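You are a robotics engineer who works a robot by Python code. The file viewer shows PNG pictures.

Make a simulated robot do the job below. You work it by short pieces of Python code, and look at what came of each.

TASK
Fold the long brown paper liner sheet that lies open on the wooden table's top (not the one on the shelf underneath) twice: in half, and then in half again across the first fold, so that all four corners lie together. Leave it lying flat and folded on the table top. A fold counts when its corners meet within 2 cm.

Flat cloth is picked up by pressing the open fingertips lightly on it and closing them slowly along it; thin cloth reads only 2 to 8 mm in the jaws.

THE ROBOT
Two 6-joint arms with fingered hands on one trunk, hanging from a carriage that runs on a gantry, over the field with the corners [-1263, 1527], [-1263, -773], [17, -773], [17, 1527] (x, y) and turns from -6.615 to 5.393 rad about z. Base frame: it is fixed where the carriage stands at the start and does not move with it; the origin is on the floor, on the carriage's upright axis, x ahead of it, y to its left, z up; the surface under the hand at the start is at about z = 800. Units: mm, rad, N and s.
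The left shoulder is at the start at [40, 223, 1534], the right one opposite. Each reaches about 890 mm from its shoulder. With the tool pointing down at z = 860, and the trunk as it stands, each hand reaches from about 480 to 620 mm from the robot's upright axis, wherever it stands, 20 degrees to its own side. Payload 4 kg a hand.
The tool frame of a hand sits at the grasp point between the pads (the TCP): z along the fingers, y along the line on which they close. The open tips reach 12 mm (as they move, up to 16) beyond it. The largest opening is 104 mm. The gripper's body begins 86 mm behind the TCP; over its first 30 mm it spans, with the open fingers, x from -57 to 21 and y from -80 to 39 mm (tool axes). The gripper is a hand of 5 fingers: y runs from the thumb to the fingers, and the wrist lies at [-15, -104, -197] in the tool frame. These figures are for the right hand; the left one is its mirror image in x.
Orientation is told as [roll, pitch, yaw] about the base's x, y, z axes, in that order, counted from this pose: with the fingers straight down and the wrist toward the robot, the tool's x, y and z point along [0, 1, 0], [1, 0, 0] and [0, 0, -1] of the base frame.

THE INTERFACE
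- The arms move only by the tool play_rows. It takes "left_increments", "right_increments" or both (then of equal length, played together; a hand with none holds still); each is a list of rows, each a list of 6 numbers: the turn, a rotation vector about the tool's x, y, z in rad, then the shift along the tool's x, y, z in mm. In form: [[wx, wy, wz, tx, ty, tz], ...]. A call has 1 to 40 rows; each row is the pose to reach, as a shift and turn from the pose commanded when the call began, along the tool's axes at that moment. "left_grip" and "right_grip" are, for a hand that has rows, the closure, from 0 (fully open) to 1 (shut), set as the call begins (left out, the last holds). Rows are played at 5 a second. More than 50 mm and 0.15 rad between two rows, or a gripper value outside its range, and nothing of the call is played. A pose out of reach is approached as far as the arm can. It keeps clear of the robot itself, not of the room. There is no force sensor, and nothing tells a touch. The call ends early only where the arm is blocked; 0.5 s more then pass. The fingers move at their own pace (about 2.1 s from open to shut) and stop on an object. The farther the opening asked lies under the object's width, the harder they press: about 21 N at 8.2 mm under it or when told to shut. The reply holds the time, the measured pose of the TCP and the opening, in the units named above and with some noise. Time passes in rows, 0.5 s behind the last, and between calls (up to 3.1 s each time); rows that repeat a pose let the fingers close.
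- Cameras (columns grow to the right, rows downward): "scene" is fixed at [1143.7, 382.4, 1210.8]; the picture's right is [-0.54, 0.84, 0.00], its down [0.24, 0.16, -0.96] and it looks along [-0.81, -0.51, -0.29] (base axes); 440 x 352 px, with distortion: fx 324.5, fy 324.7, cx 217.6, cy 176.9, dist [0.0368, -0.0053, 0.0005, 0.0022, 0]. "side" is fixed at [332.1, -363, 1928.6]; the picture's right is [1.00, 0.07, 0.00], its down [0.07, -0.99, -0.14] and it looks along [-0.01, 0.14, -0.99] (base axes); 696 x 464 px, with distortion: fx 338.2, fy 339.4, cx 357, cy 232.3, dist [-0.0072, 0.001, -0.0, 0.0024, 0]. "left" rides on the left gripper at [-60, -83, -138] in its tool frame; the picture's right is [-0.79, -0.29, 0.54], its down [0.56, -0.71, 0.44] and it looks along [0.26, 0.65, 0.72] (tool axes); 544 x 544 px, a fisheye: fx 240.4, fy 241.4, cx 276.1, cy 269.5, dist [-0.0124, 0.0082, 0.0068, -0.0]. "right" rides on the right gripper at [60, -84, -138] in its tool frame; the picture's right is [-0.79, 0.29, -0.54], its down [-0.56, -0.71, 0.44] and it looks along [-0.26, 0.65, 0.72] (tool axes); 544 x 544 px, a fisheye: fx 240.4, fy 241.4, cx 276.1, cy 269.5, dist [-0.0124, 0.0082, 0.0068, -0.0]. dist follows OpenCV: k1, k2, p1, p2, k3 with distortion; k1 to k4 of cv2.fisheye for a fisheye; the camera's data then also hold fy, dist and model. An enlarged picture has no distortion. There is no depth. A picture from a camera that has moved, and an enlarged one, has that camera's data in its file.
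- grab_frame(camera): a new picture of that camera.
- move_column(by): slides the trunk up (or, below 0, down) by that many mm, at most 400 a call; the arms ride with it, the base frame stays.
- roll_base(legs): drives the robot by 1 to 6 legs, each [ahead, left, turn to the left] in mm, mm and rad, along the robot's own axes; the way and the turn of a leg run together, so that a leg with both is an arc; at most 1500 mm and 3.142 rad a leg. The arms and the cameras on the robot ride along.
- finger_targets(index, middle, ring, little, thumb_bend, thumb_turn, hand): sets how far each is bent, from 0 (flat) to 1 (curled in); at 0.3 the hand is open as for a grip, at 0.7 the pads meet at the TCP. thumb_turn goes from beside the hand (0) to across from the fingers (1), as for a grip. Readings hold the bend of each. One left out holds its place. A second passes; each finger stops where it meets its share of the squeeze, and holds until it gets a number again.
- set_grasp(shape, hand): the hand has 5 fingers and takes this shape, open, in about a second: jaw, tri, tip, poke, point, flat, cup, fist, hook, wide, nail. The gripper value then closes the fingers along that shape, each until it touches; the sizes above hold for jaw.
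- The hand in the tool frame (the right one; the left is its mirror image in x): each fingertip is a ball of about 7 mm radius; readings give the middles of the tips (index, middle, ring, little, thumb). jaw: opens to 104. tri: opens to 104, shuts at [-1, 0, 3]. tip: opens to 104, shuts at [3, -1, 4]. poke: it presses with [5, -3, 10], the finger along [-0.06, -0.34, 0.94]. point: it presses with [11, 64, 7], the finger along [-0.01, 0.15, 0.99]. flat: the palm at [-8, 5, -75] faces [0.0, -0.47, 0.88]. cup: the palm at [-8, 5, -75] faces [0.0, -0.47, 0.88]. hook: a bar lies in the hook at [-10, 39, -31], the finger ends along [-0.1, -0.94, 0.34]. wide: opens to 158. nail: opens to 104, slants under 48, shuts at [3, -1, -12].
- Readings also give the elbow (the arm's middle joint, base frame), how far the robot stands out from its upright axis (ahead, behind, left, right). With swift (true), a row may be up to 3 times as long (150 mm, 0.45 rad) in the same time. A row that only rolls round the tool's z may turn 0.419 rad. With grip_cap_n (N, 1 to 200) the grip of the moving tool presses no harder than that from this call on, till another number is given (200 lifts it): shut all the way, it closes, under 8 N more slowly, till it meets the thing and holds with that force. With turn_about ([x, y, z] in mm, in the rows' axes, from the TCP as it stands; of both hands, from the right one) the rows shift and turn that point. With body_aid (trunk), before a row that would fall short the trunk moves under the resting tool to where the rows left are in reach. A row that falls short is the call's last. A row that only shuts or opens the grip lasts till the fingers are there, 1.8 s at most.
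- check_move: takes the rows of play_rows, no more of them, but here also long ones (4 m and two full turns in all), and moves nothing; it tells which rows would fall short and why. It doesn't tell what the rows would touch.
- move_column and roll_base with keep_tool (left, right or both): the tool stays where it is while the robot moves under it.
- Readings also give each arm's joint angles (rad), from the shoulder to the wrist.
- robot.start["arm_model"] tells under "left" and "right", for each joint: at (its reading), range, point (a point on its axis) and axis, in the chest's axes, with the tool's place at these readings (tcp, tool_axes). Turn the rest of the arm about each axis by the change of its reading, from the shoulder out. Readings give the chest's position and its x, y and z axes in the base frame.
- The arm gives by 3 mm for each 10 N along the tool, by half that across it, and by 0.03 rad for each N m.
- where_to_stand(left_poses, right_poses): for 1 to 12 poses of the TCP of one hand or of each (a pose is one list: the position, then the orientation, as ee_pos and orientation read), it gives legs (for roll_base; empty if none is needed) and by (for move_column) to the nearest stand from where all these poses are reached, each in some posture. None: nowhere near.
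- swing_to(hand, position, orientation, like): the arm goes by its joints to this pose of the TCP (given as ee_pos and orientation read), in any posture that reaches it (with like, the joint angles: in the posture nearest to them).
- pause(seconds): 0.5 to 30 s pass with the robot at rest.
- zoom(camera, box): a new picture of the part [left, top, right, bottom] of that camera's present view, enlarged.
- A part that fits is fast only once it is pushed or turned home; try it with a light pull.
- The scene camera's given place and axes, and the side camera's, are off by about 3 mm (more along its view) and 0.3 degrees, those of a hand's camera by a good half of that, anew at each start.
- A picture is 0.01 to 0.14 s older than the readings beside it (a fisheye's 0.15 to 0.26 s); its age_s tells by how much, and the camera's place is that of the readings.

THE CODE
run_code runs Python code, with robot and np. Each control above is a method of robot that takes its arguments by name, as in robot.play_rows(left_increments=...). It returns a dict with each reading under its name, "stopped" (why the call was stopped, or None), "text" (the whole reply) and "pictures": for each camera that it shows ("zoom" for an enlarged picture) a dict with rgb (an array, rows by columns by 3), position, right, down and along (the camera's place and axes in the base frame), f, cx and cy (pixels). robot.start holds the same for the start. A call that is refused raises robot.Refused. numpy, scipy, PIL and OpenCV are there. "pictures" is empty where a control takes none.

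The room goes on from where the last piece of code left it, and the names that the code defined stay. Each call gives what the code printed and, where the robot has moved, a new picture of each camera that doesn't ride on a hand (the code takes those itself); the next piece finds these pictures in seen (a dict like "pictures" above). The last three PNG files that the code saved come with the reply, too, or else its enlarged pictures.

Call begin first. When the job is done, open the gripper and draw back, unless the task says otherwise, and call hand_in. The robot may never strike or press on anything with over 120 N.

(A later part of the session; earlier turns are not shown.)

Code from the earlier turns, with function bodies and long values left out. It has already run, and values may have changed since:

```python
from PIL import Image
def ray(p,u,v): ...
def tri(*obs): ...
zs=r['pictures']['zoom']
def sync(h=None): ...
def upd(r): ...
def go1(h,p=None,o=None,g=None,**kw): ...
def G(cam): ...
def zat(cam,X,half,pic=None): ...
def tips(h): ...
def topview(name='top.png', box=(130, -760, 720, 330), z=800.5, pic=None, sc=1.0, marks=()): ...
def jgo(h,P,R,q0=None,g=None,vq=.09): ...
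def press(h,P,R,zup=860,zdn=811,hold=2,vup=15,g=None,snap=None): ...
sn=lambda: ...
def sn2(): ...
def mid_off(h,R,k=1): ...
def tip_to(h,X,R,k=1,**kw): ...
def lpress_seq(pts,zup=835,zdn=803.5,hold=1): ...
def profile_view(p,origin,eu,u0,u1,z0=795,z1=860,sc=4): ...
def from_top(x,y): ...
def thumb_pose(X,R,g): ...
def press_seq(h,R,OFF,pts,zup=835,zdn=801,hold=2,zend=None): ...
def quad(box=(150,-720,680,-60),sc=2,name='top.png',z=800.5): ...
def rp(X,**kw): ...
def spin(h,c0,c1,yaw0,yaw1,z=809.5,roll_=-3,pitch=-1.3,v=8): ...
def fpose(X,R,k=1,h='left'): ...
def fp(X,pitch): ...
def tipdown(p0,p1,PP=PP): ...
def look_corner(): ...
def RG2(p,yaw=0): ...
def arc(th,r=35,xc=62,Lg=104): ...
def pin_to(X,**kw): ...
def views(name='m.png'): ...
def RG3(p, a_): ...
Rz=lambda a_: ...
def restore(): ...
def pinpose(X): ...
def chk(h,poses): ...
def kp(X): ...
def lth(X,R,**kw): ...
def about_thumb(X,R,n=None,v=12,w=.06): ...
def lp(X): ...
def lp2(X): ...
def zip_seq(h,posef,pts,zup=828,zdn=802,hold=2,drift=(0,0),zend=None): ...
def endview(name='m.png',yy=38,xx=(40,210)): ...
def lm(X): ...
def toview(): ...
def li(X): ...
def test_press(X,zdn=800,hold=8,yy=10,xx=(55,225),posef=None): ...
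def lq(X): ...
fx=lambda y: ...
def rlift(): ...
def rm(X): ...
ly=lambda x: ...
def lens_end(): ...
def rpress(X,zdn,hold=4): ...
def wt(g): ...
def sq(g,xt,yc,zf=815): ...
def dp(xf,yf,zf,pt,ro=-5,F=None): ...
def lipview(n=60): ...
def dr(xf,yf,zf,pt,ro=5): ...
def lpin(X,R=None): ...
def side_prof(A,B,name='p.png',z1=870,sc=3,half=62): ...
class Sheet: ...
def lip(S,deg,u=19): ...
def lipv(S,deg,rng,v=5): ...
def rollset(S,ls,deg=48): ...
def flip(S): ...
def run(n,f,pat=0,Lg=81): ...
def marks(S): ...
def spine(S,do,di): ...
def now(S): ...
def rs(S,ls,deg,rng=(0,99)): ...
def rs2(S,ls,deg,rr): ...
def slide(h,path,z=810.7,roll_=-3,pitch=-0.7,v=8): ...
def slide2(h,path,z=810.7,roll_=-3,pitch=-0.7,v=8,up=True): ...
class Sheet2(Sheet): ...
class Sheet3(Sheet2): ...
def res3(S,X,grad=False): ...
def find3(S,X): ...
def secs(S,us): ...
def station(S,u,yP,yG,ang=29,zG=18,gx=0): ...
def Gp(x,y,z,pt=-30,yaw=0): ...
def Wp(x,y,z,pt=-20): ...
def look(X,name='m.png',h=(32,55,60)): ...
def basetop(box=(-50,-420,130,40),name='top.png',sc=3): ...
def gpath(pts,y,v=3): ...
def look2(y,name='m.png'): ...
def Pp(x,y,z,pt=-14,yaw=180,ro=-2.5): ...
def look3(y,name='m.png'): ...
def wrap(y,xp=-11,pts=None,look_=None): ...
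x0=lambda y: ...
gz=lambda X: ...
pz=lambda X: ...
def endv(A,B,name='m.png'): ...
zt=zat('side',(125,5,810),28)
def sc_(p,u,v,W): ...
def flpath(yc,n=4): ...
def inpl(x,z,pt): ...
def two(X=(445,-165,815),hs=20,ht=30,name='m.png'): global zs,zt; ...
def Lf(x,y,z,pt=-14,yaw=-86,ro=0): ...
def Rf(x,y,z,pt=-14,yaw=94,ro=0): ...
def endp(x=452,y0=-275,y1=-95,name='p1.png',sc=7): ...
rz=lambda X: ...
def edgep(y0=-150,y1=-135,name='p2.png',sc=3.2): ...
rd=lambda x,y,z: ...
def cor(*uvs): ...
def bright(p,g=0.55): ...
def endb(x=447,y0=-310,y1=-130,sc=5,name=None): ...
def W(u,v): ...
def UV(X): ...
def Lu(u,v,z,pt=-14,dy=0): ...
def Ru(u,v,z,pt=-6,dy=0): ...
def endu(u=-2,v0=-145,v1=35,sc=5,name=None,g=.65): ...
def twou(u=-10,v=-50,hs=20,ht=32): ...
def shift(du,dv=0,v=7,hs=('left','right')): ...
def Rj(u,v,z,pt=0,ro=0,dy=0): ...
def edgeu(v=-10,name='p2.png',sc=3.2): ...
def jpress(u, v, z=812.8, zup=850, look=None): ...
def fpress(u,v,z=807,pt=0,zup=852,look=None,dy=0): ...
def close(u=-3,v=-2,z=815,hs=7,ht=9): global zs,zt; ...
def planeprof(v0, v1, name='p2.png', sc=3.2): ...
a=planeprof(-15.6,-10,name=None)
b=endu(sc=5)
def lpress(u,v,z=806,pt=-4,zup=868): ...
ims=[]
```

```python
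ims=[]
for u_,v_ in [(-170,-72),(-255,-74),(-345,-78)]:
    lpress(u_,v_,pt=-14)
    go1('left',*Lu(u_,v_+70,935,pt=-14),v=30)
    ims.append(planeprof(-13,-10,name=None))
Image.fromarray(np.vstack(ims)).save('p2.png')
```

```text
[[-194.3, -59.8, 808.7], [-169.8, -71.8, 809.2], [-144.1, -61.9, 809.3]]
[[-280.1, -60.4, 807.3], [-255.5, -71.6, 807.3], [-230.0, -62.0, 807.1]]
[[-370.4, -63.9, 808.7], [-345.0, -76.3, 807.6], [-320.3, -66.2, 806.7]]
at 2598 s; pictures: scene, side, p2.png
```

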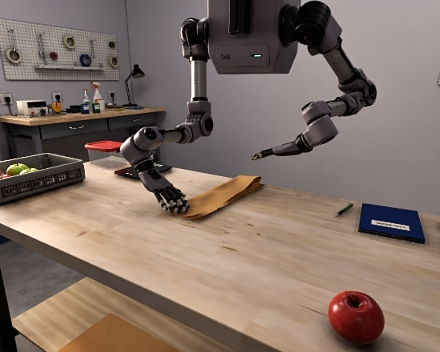

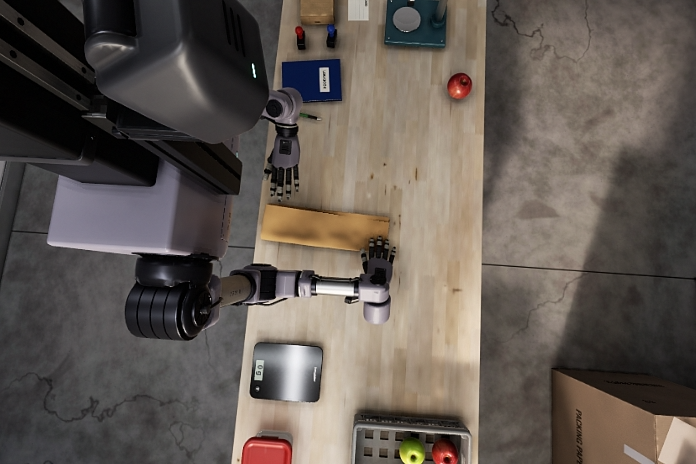

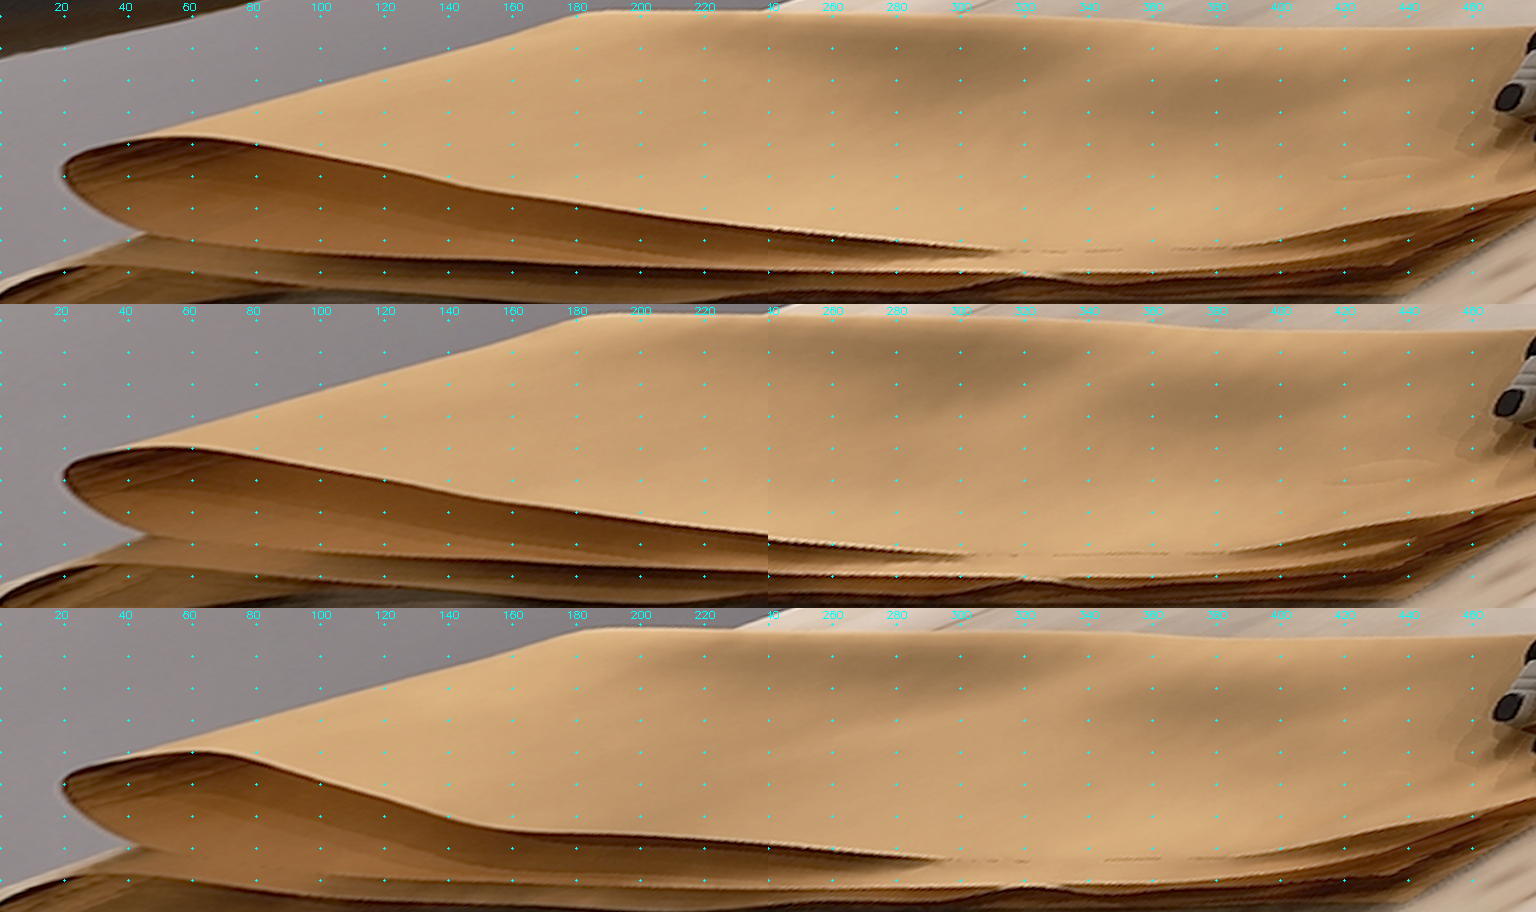

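```python
ims=[]
for u_,v_ in [(-385,-40),(-385,-80)]:
    print(chk('left',[Lu(u_,v_,868,pt=-14),Lu(u_,v_,806,pt=-14)])[:120])
    lpress(u_,v_,z=804,pt=-14)
    go1('left',*Lu(u_+30,v_+80,940,pt=-14),v=30)
    ims.append(planeprof(-13,-10,name=None))
Image.fromarray(np.vstack(ims)).save('p2.png');topview('top.png',box=(-40,-330,520,-70),z=810,sc=2.6);
```

```text
every row is in reach
left fingertips at the last pose, as now bent (base frame): [[15.0, -156.0, 800.0], [39.0, -170.0,
[[-408.6, -29.0, 806.5], [-384.6, -41.0, 806.9], [-359.2, -31.8, 808.0]]
every row is in reach
left fingertips at the last pose, as now bent (base frame): [[13.0, -197.0, 804.0], [37.0, -209.0,
[[-409.5, -67.9, 808.0], [-384.6, -80.4, 808.1], [-359.3, -71.4, 806.8]]
at 2617 s; pictures: scene, side, p2.png, top.png
```

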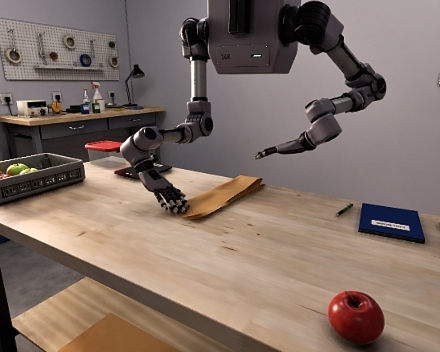

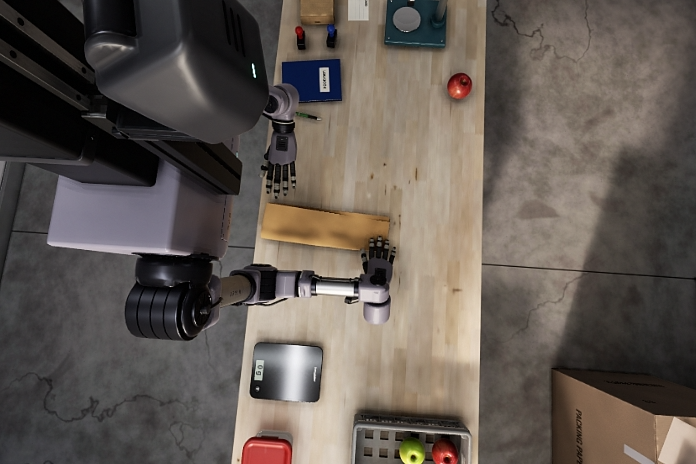

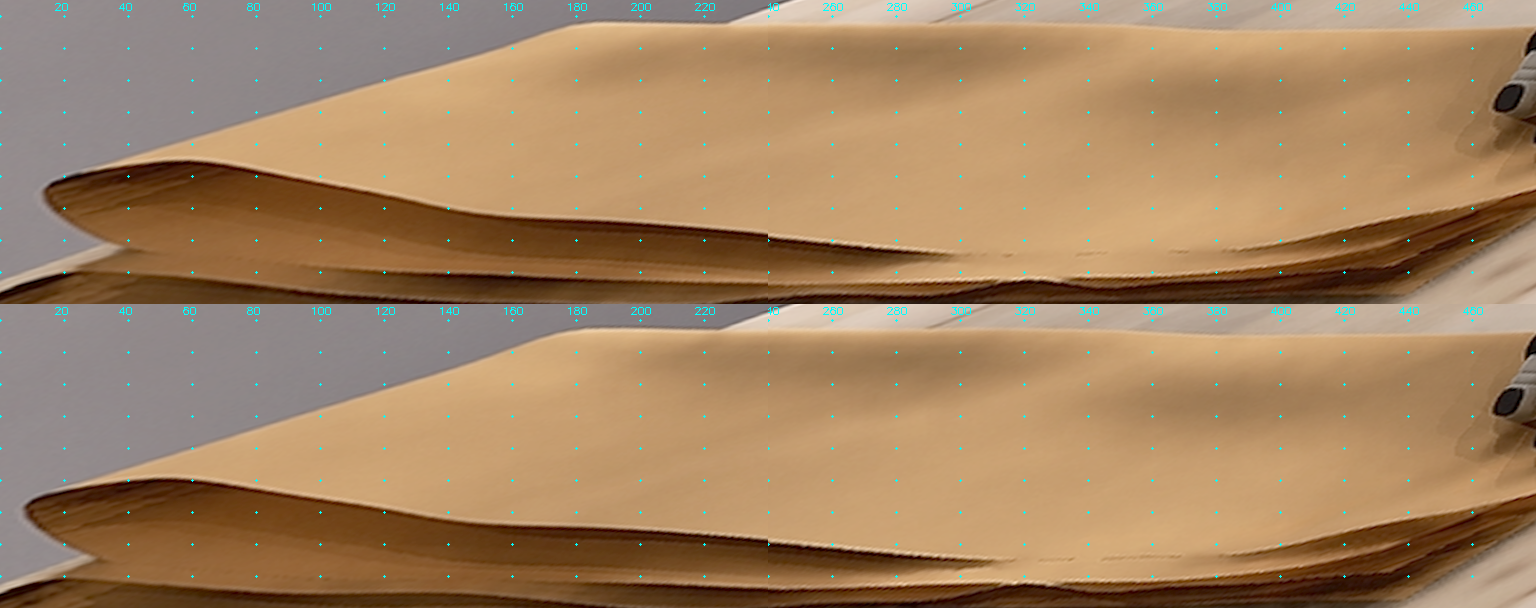

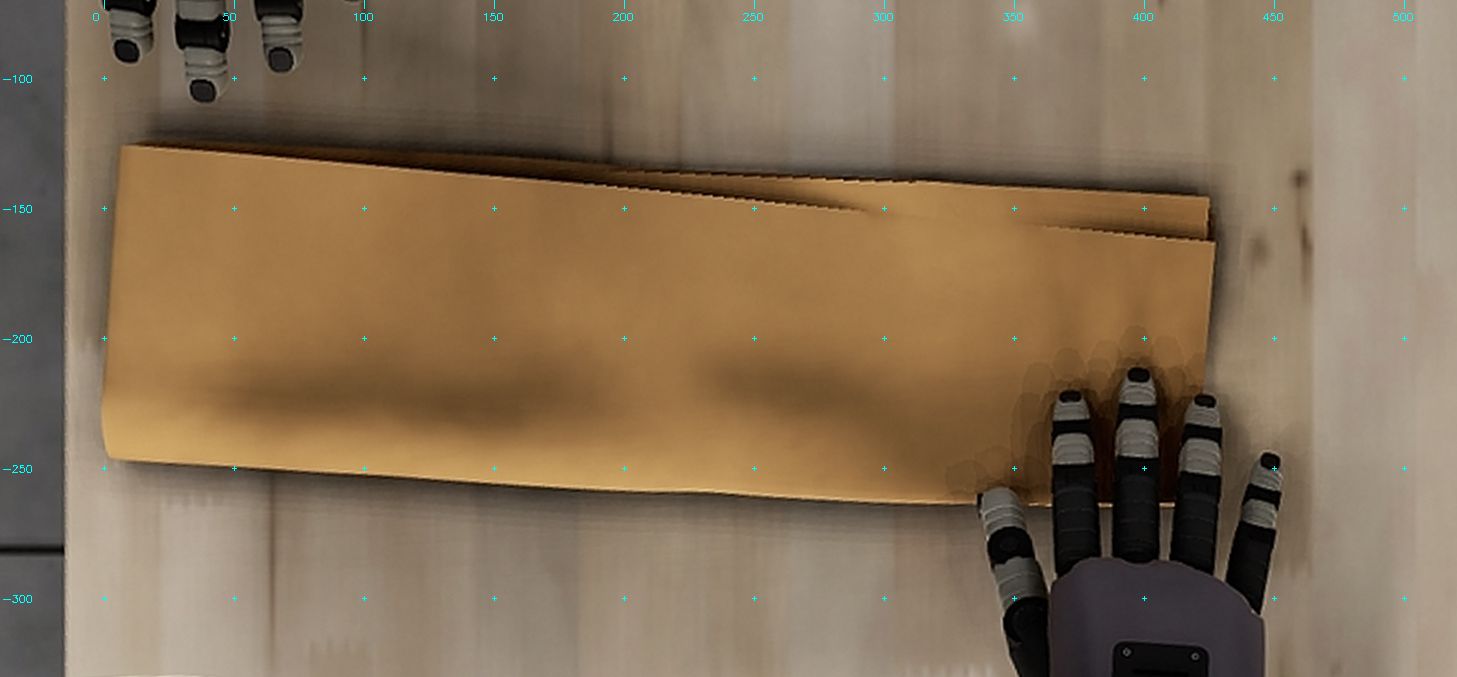

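```python
go1('left',*Lu(-100,150,930),v=35)
go1('right',*Ru(-30,-70,828,pt=0),v=3)
go1('right',*Ru(-30,-70,856,pt=0),v=8)
go1('right',*Ru(-30,-135,885,pt=0),v=20,w=.08)
endu(sc=7,name='p1.png');close();planeprof(-2,-10);
```

```text
at 2624 s; pictures: scene, side, p1.png, m.png, p2.png
```

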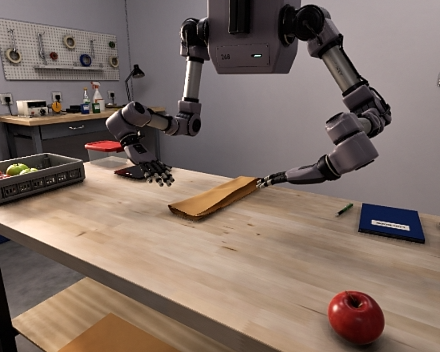

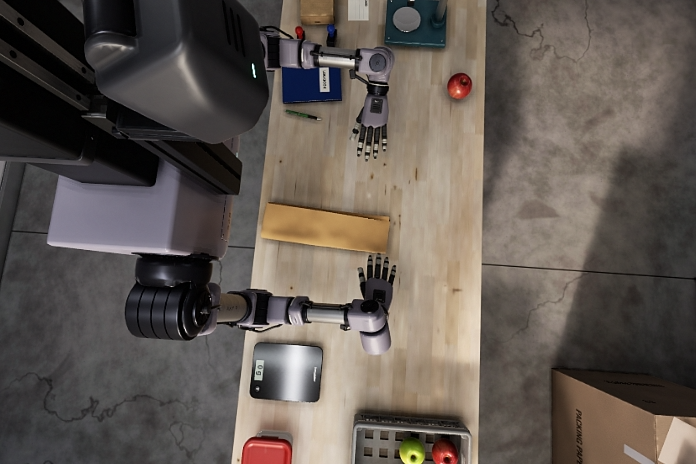

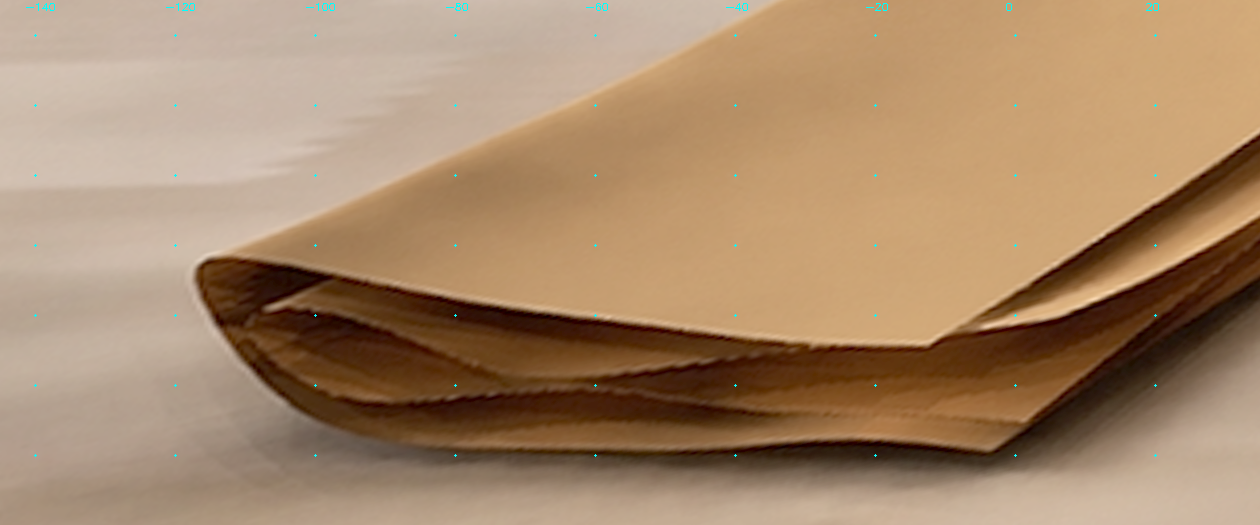

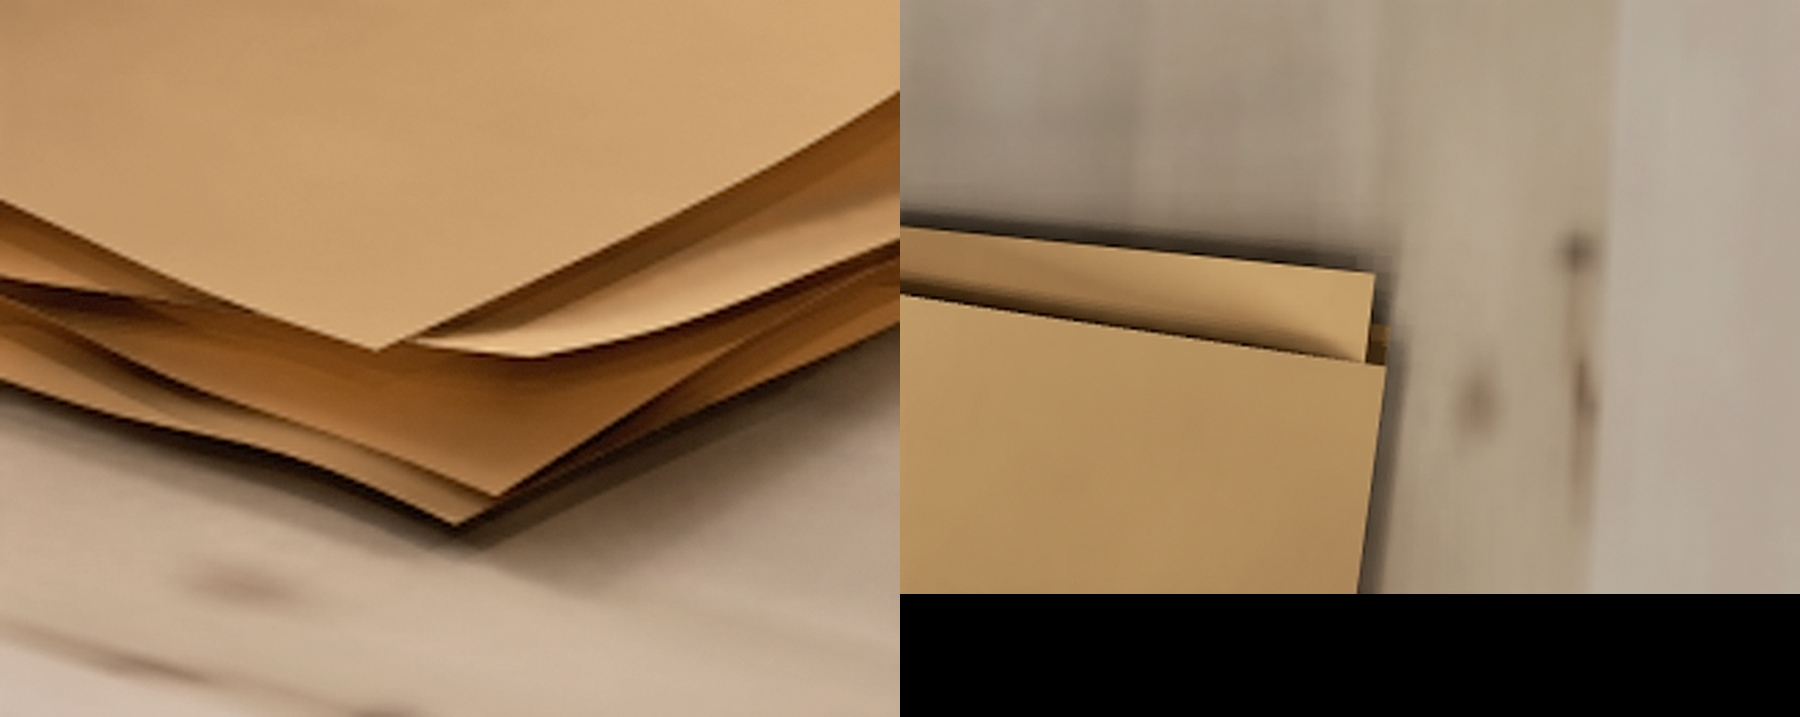

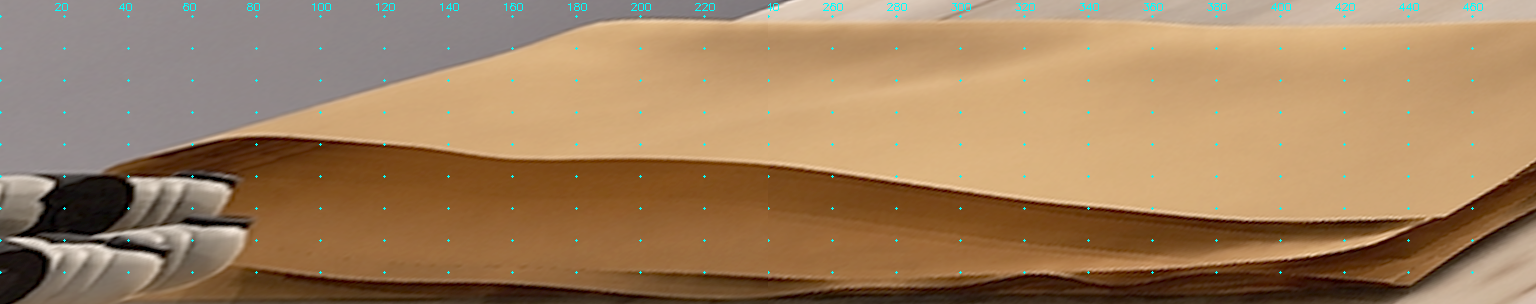

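```python
o=cor(((377,351),(1385,366)),((538,357),(1375,273)),((497,495),(1389,325)),((456,524),(1388,338)))
print(UV(o))
Image.fromarray(bright(zt,.6)).resize((1500,int(1500*zt['rgb'].shape[0]/zt['rgb'].shape[1])),Image.LANCZOS).crop((600,350,1000,700)).resize((1200,1050),Image.LANCZOS).save('c.png')
```

```text
[ 427.2 -161.4  817.2] [0.8 0.8]
[ 424.2 -145.7  819.1] [1.1 1.1]
[ 427.2 -150.5  805.2] [2.8 2.8]
[ 428.2 -153.1  802.2] [1.6 1.6]
[[ 0.  16.1 16.2 17.1]
 [16.1  0.  15.1 18.9]
 [16.2 15.1  0.   4.1]
 [17.1 18.9  4.1  0. ]]
[[  1.4 -10.4 817.2]
 [ -2.3   5.2 819.1]
 [  0.9   0.5 805.2]
 [  2.   -2.1 802.2]]
Traceback (most recent call last):
  File "code332", line 3, in <module>
    Image.fromarray(bright(zt,.6)).resize((1500,int(1500*zt['rgb'].shape[0]/zt['rgb'].shape[1])),Image.LANCZOS).crop((600,350,1000,700)).resize((1200,1050),Image.LANCZOS).save('c.png')
    ~~~~~~~~~~~~~~~^^^^^^^^^^^^^^^
AttributeError: 'dict' object has no attribute '__array_interface__'
at 2624 s; pictures: none, as the robot has not moved
```

```python
go1('left',*Lu(-60,260,960),v=35)
upd(robot.pause(seconds=20));sync()
topview('top.png',box=(-40,-330,520,-70),z=835,sc=2.6);close();planeprof(-6,-10);
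```

```text
at 2645 s; pictures: scene, side, top.png, m.png, p2.png
```

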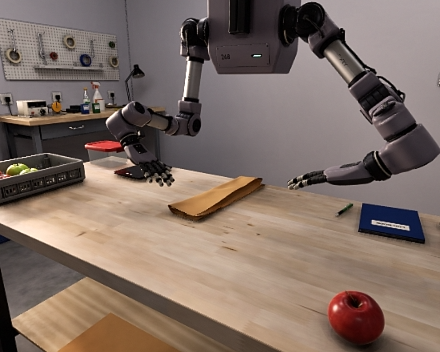

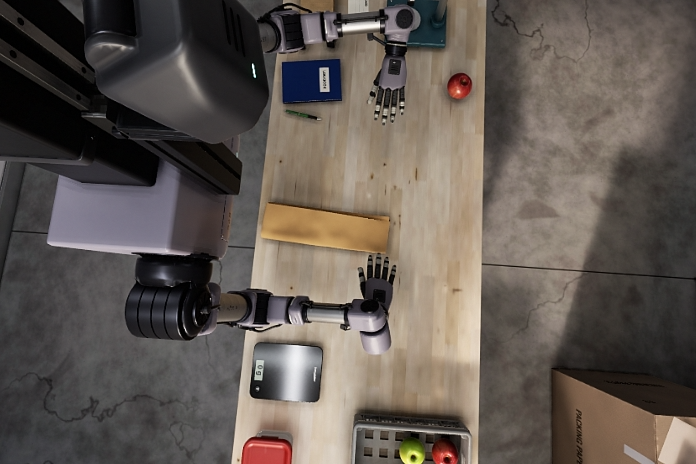

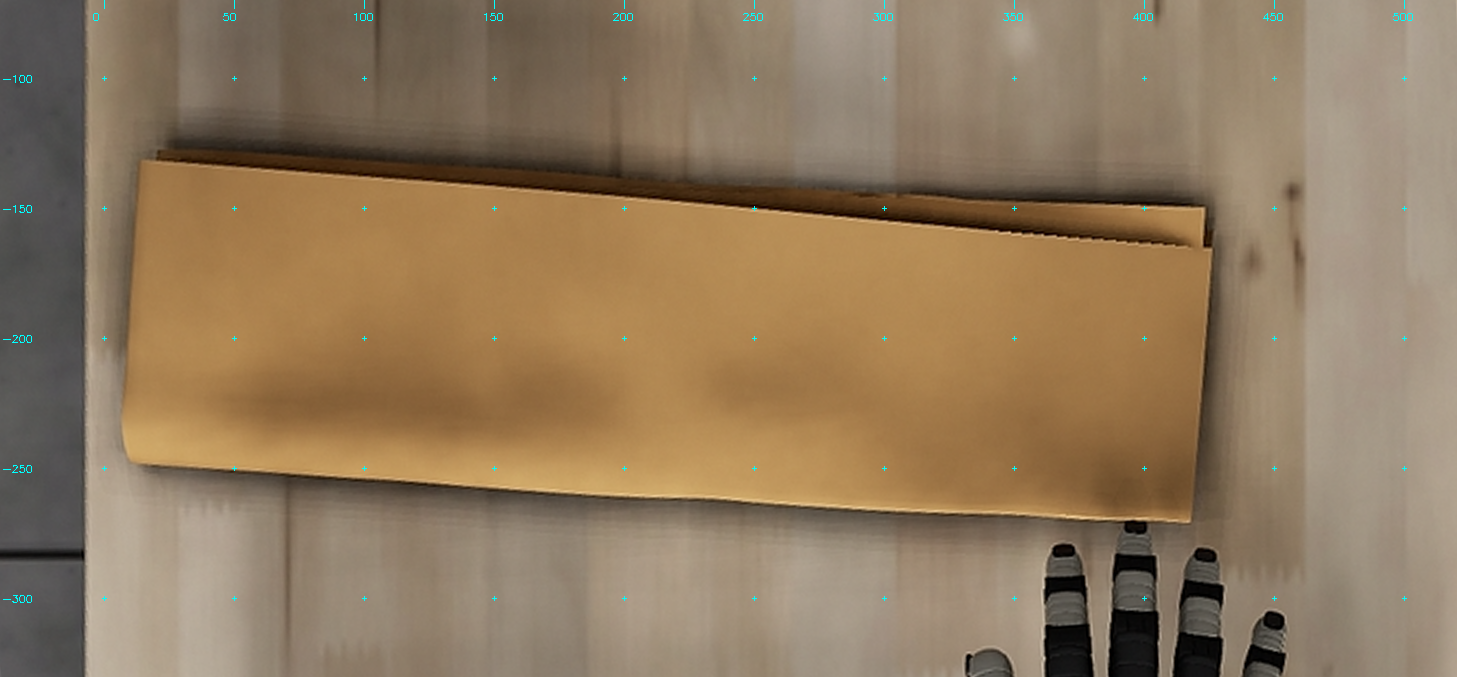

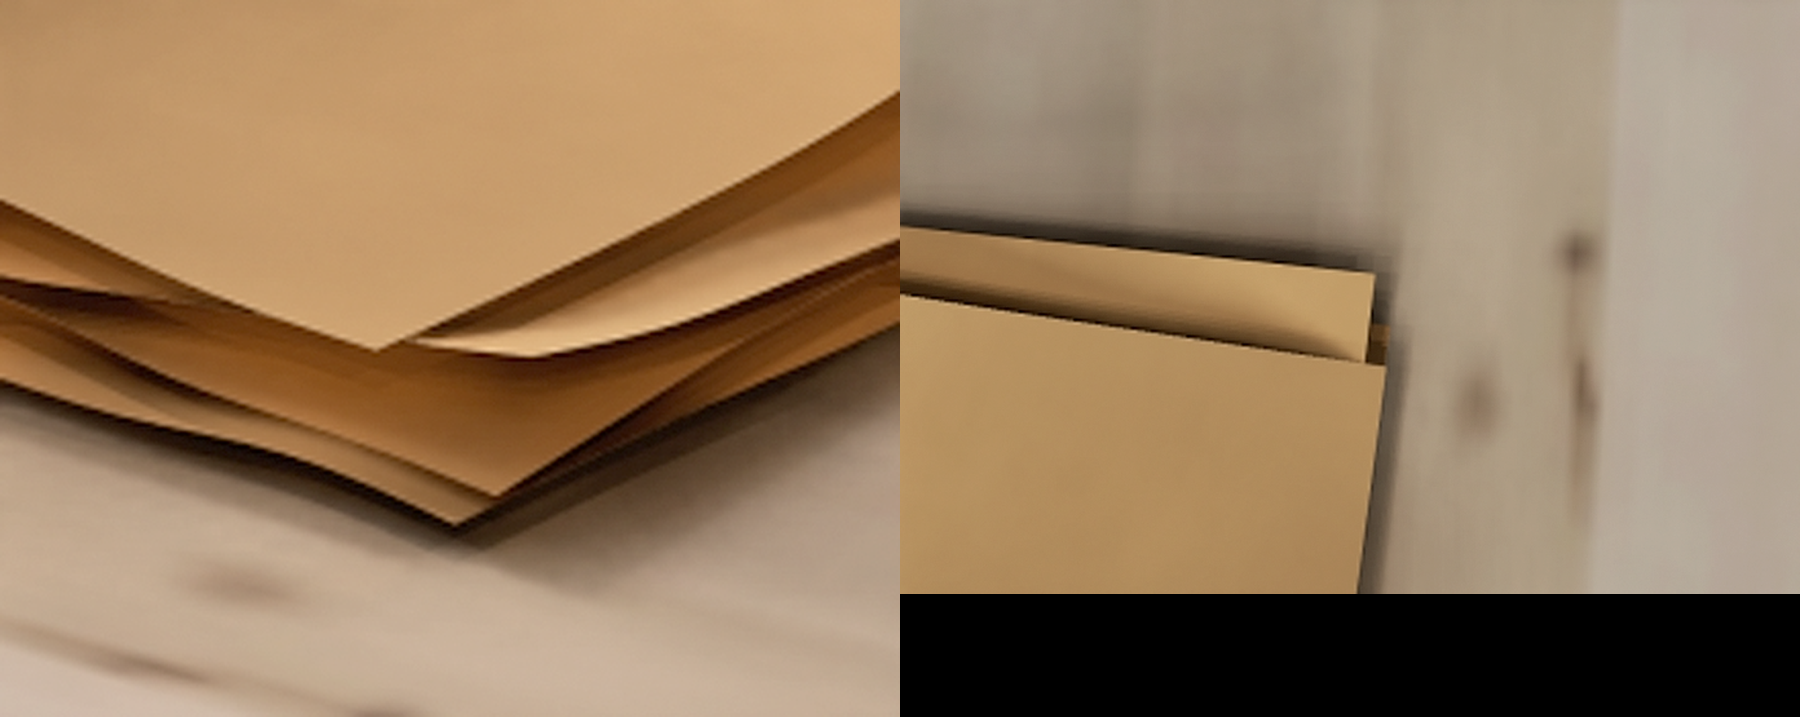

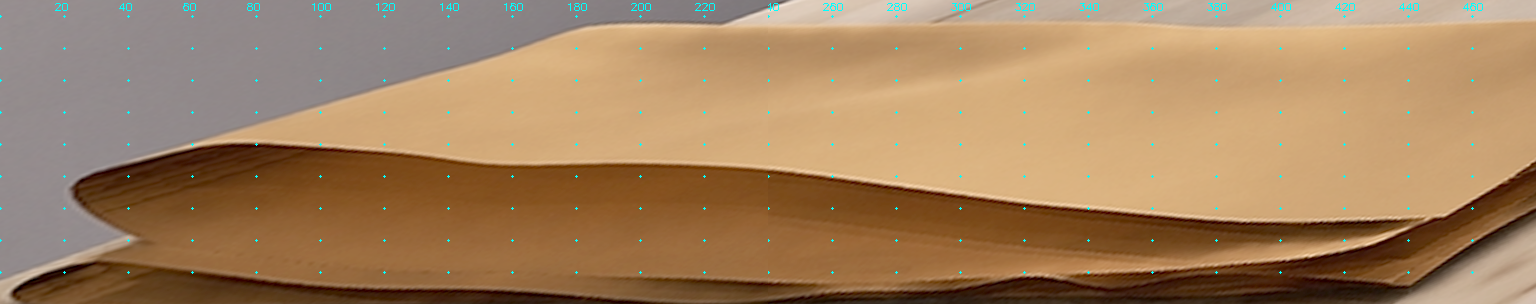

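```python
go1('left',*Lu(-200,70,870),v=30)
go1('left',*Lu(-200,50,825),v=12)
p=G('left');print(np.round(p['position'],1),np.round(p['along'],2))
Image.fromarray(p['rgb']).resize((1088,1088),Image.LANCZOS).save('l.png')
```

```text
[174.4 128.6 891.4] [ 0.2  -0.82 -0.54]
at 2649 s; pictures: scene, side, l.png
```

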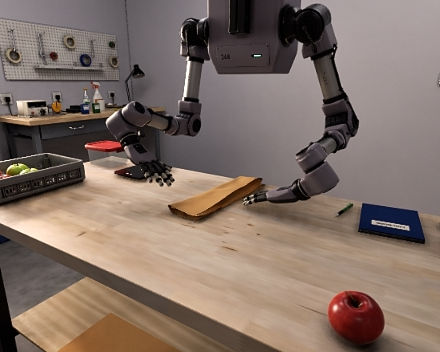

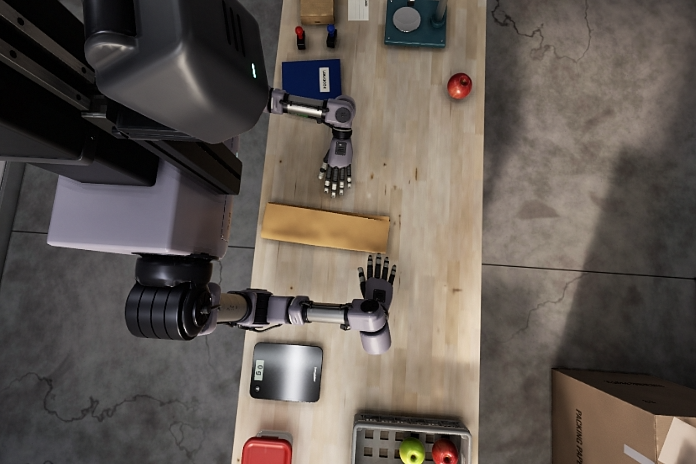

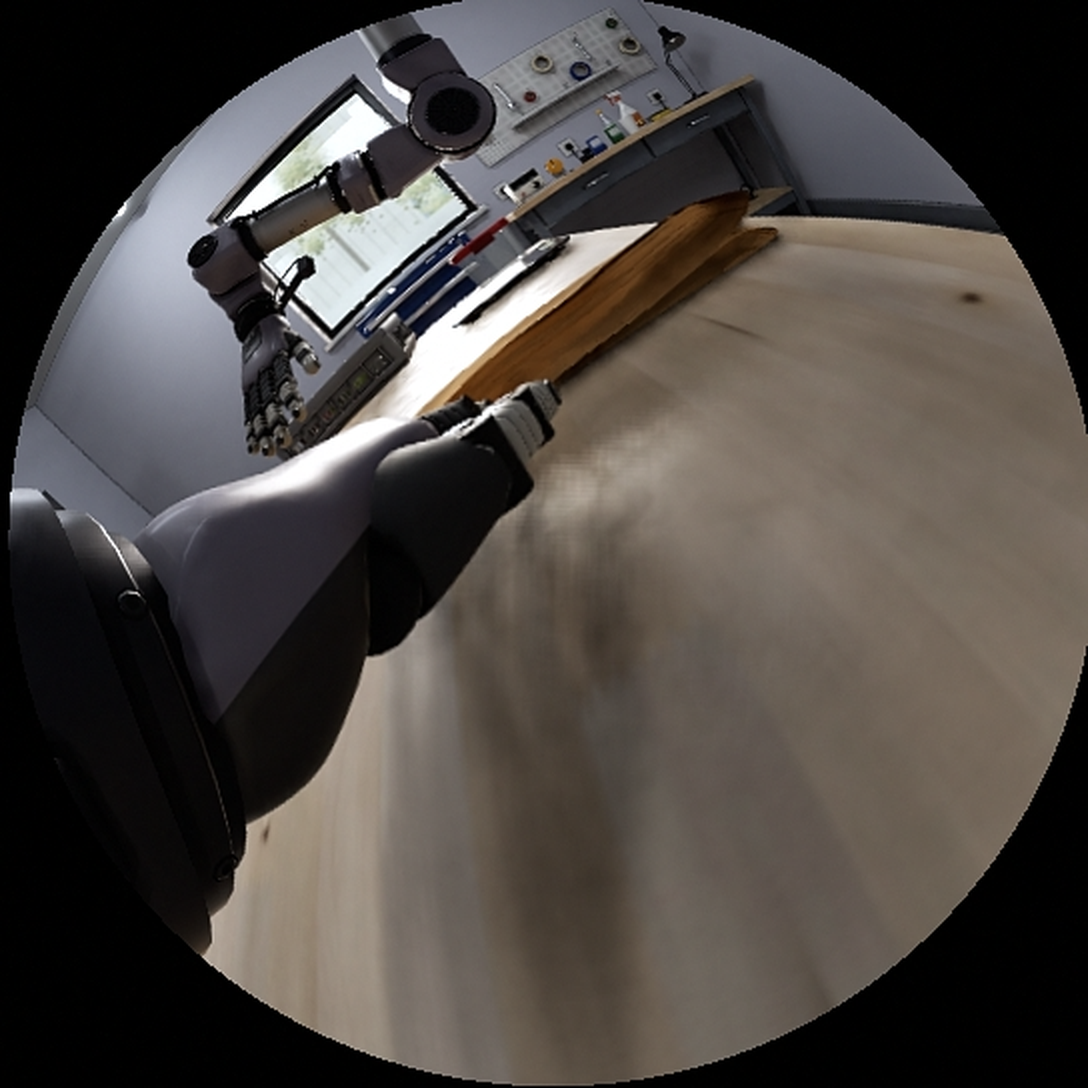

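```python
go1('left',*Lu(-200,70,860),v=15)
print(chk('left',[Lu(70,70,860),Lu(80,10,835)])[:150])
go1('left',*Lu(75,70,860),v=30)
go1('left',*Lu(85,10,835),v=12)
upd(robot.pause(seconds=.6))
c=np.r_[W(-2,-3),811];zl=zat('left',c,45);print(np.round(zl['position'],1))
Image.fromarray(bright(zl,.7)['rgb']).resize((1200,int(1200*zl['rgb'].shape[0]/zl['rgb'].shape[1])),Image.LANCZOS).save('l.png');print(zl['rgb'].shape)
```

```text
every row is in reach
left fingertips at the last pose, as now bent (base frame): [[484.0, -131.0, 835.0], [508.0, -144.0, 832.0], [534.0, -135.0, 830
[456.6  75.4 902. ]
(544, 544, 3)
at 2654 s; pictures: scene, side, l.png
```

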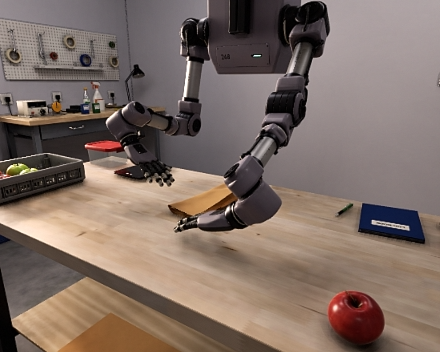

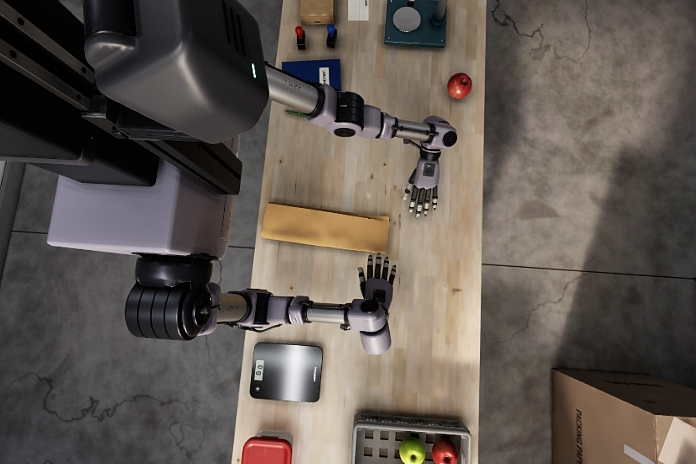

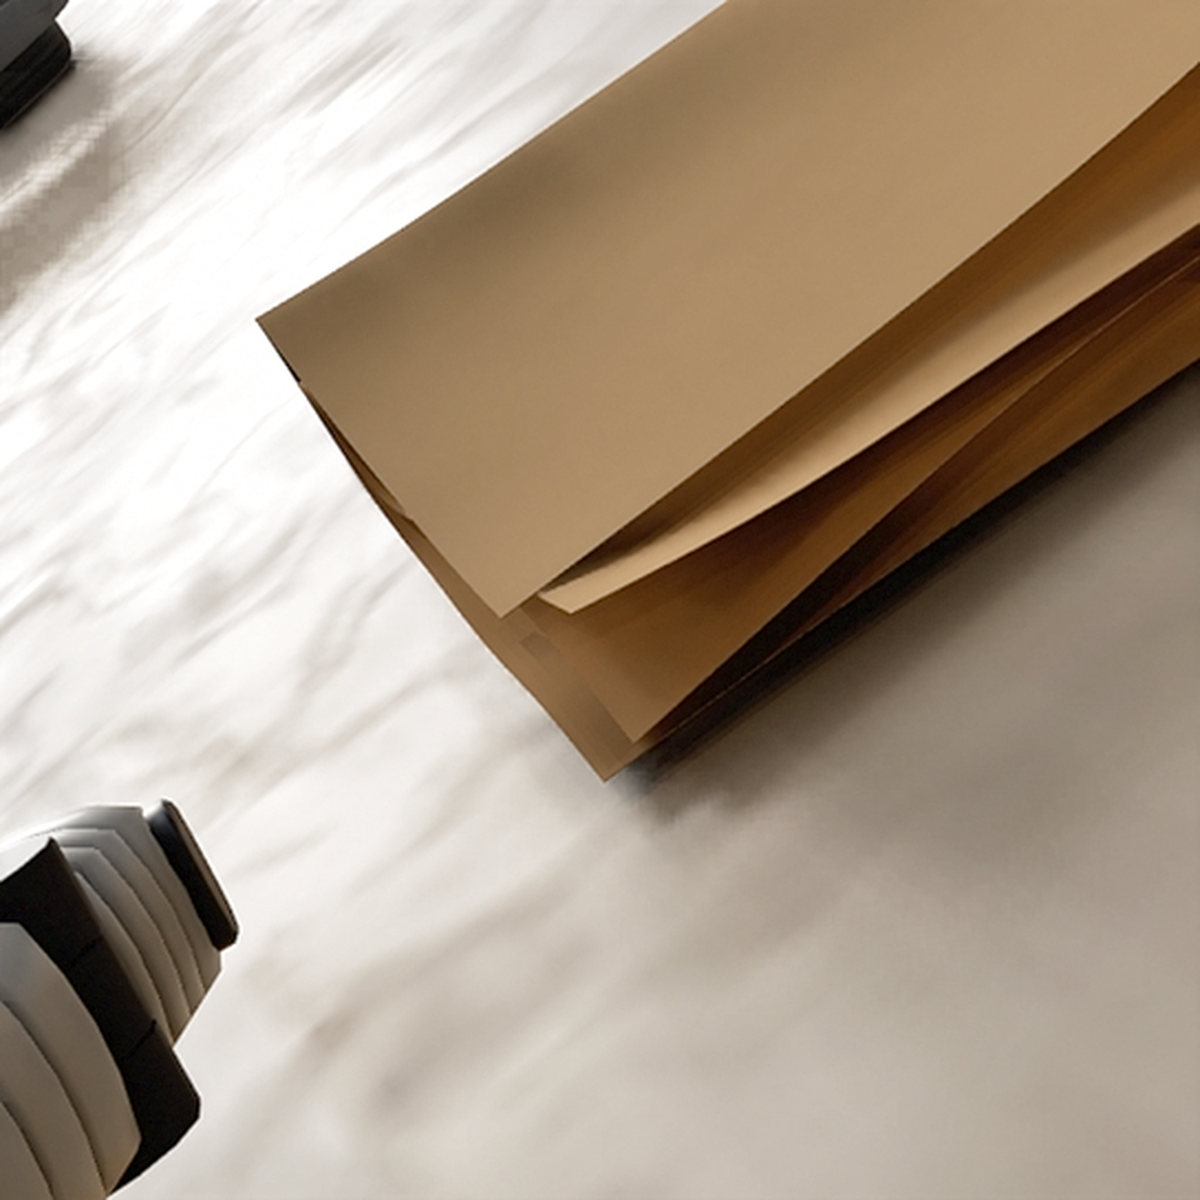

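```python
from scipy.optimize import least_squares
def cor3(S,T,Lc):
    k1=zs['rgb'].shape[1]/900;k2=zt['rgb'].shape[1]/900;k3=zl['rgb'].shape[1]/1200
    obs=[]
    for i in range(4):
        if S[i]: obs.append((i,0,zs,(S[i][0]+.5)*k1-.5,(S[i][1]+.5)*k1-.5))
        if T[i]: obs.append((i,1,zt,(T[i][0]-900+.5)*k2-.5,(T[i][1]+.5)*k2-.5))
        if Lc[i]: obs.append((i,2,zl,(Lc[i][0]+.5)*k3-.5,(Lc[i][1]+.5)*k3-.5))
    X0=np.array([tri(*[o[2:] for o in obs if o[0]==i])[0] for i in range(4)])
    def f(x):
        X=x[:12].reshape(4,3);B=x[12:].reshape(3,3);r=[]
        for i,c,p,u,v in obs: r+=list(np.cross(X[i]-np.array(p['position'])-B[c],ray(p,u,v))/(.15 if c==2 else .3))
        return np.r_[r,x[12:]/4]
    s_=least_squares(f,np.r_[X0.ravel(),np.zeros(9)]);X=s_.x[:12].reshape(4,3)
    print(UV(X));print(np.linalg.norm(X[:,None]-X[None],axis=2).round(1));print('res',np.abs(s_.fun[:-9]).max().round(2),s_.x[12:].round(1));return X
X4=cor3([(377,351),(538,357),(497,495),(456,524)],[(1385,366),(1375,273),None,(1389,325)],[(502,618),(571,613),(634,743),(606,781)])
```

```text
[[  0.6 -10.2 816.7]
 [ -3.1   5.4 818.8]
 [ -2.1   1.4 804.3]
 [  1.5  -0.3 802.3]]
[[ 0.  16.1 17.2 17.4]
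 [16.1  0.  15.1 18. ]
 [17.2 15.1  0.   4.5]
 [17.4 18.   4.5  0. ]]
res 0.78 [-0.  -0.2 -0.4 -1.4  0.8  0.4  1.5 -0.6  0.1]
at 2654 s; pictures: none, as the robot has not moved
```

```python
go1('left',*Lu(75,80,865),v=20)
print(chk('left',[Lu(-320,80,865),Lu(-320,50,835)])[:150])
go1('left',*Lu(-320,80,865),v=35)
go1('left',*Lu(-320,55,835),v=12)
upd(robot.pause(seconds=.6))
c=np.r_[W(-385,-3),820];zl=zat('left',c,55);print(np.round(zl['position'],1))
Image.fromarray(bright(zl,.7)['rgb']).resize((1200,1200),Image.LANCZOS).save('l.png')
close(u=-400,v=0,z=820,hs=9,ht=14)
```

```text
every row is in reach
left fingertips at the last pose, as now bent (base frame): [[87.0, -70.0, 835.0], [111.0, -83.0, 831.0], [137.0, -73.0, 829.0],
[ 54.7 138.1 902.3]
at 2660 s; pictures: scene, side, l.png, m.png
```

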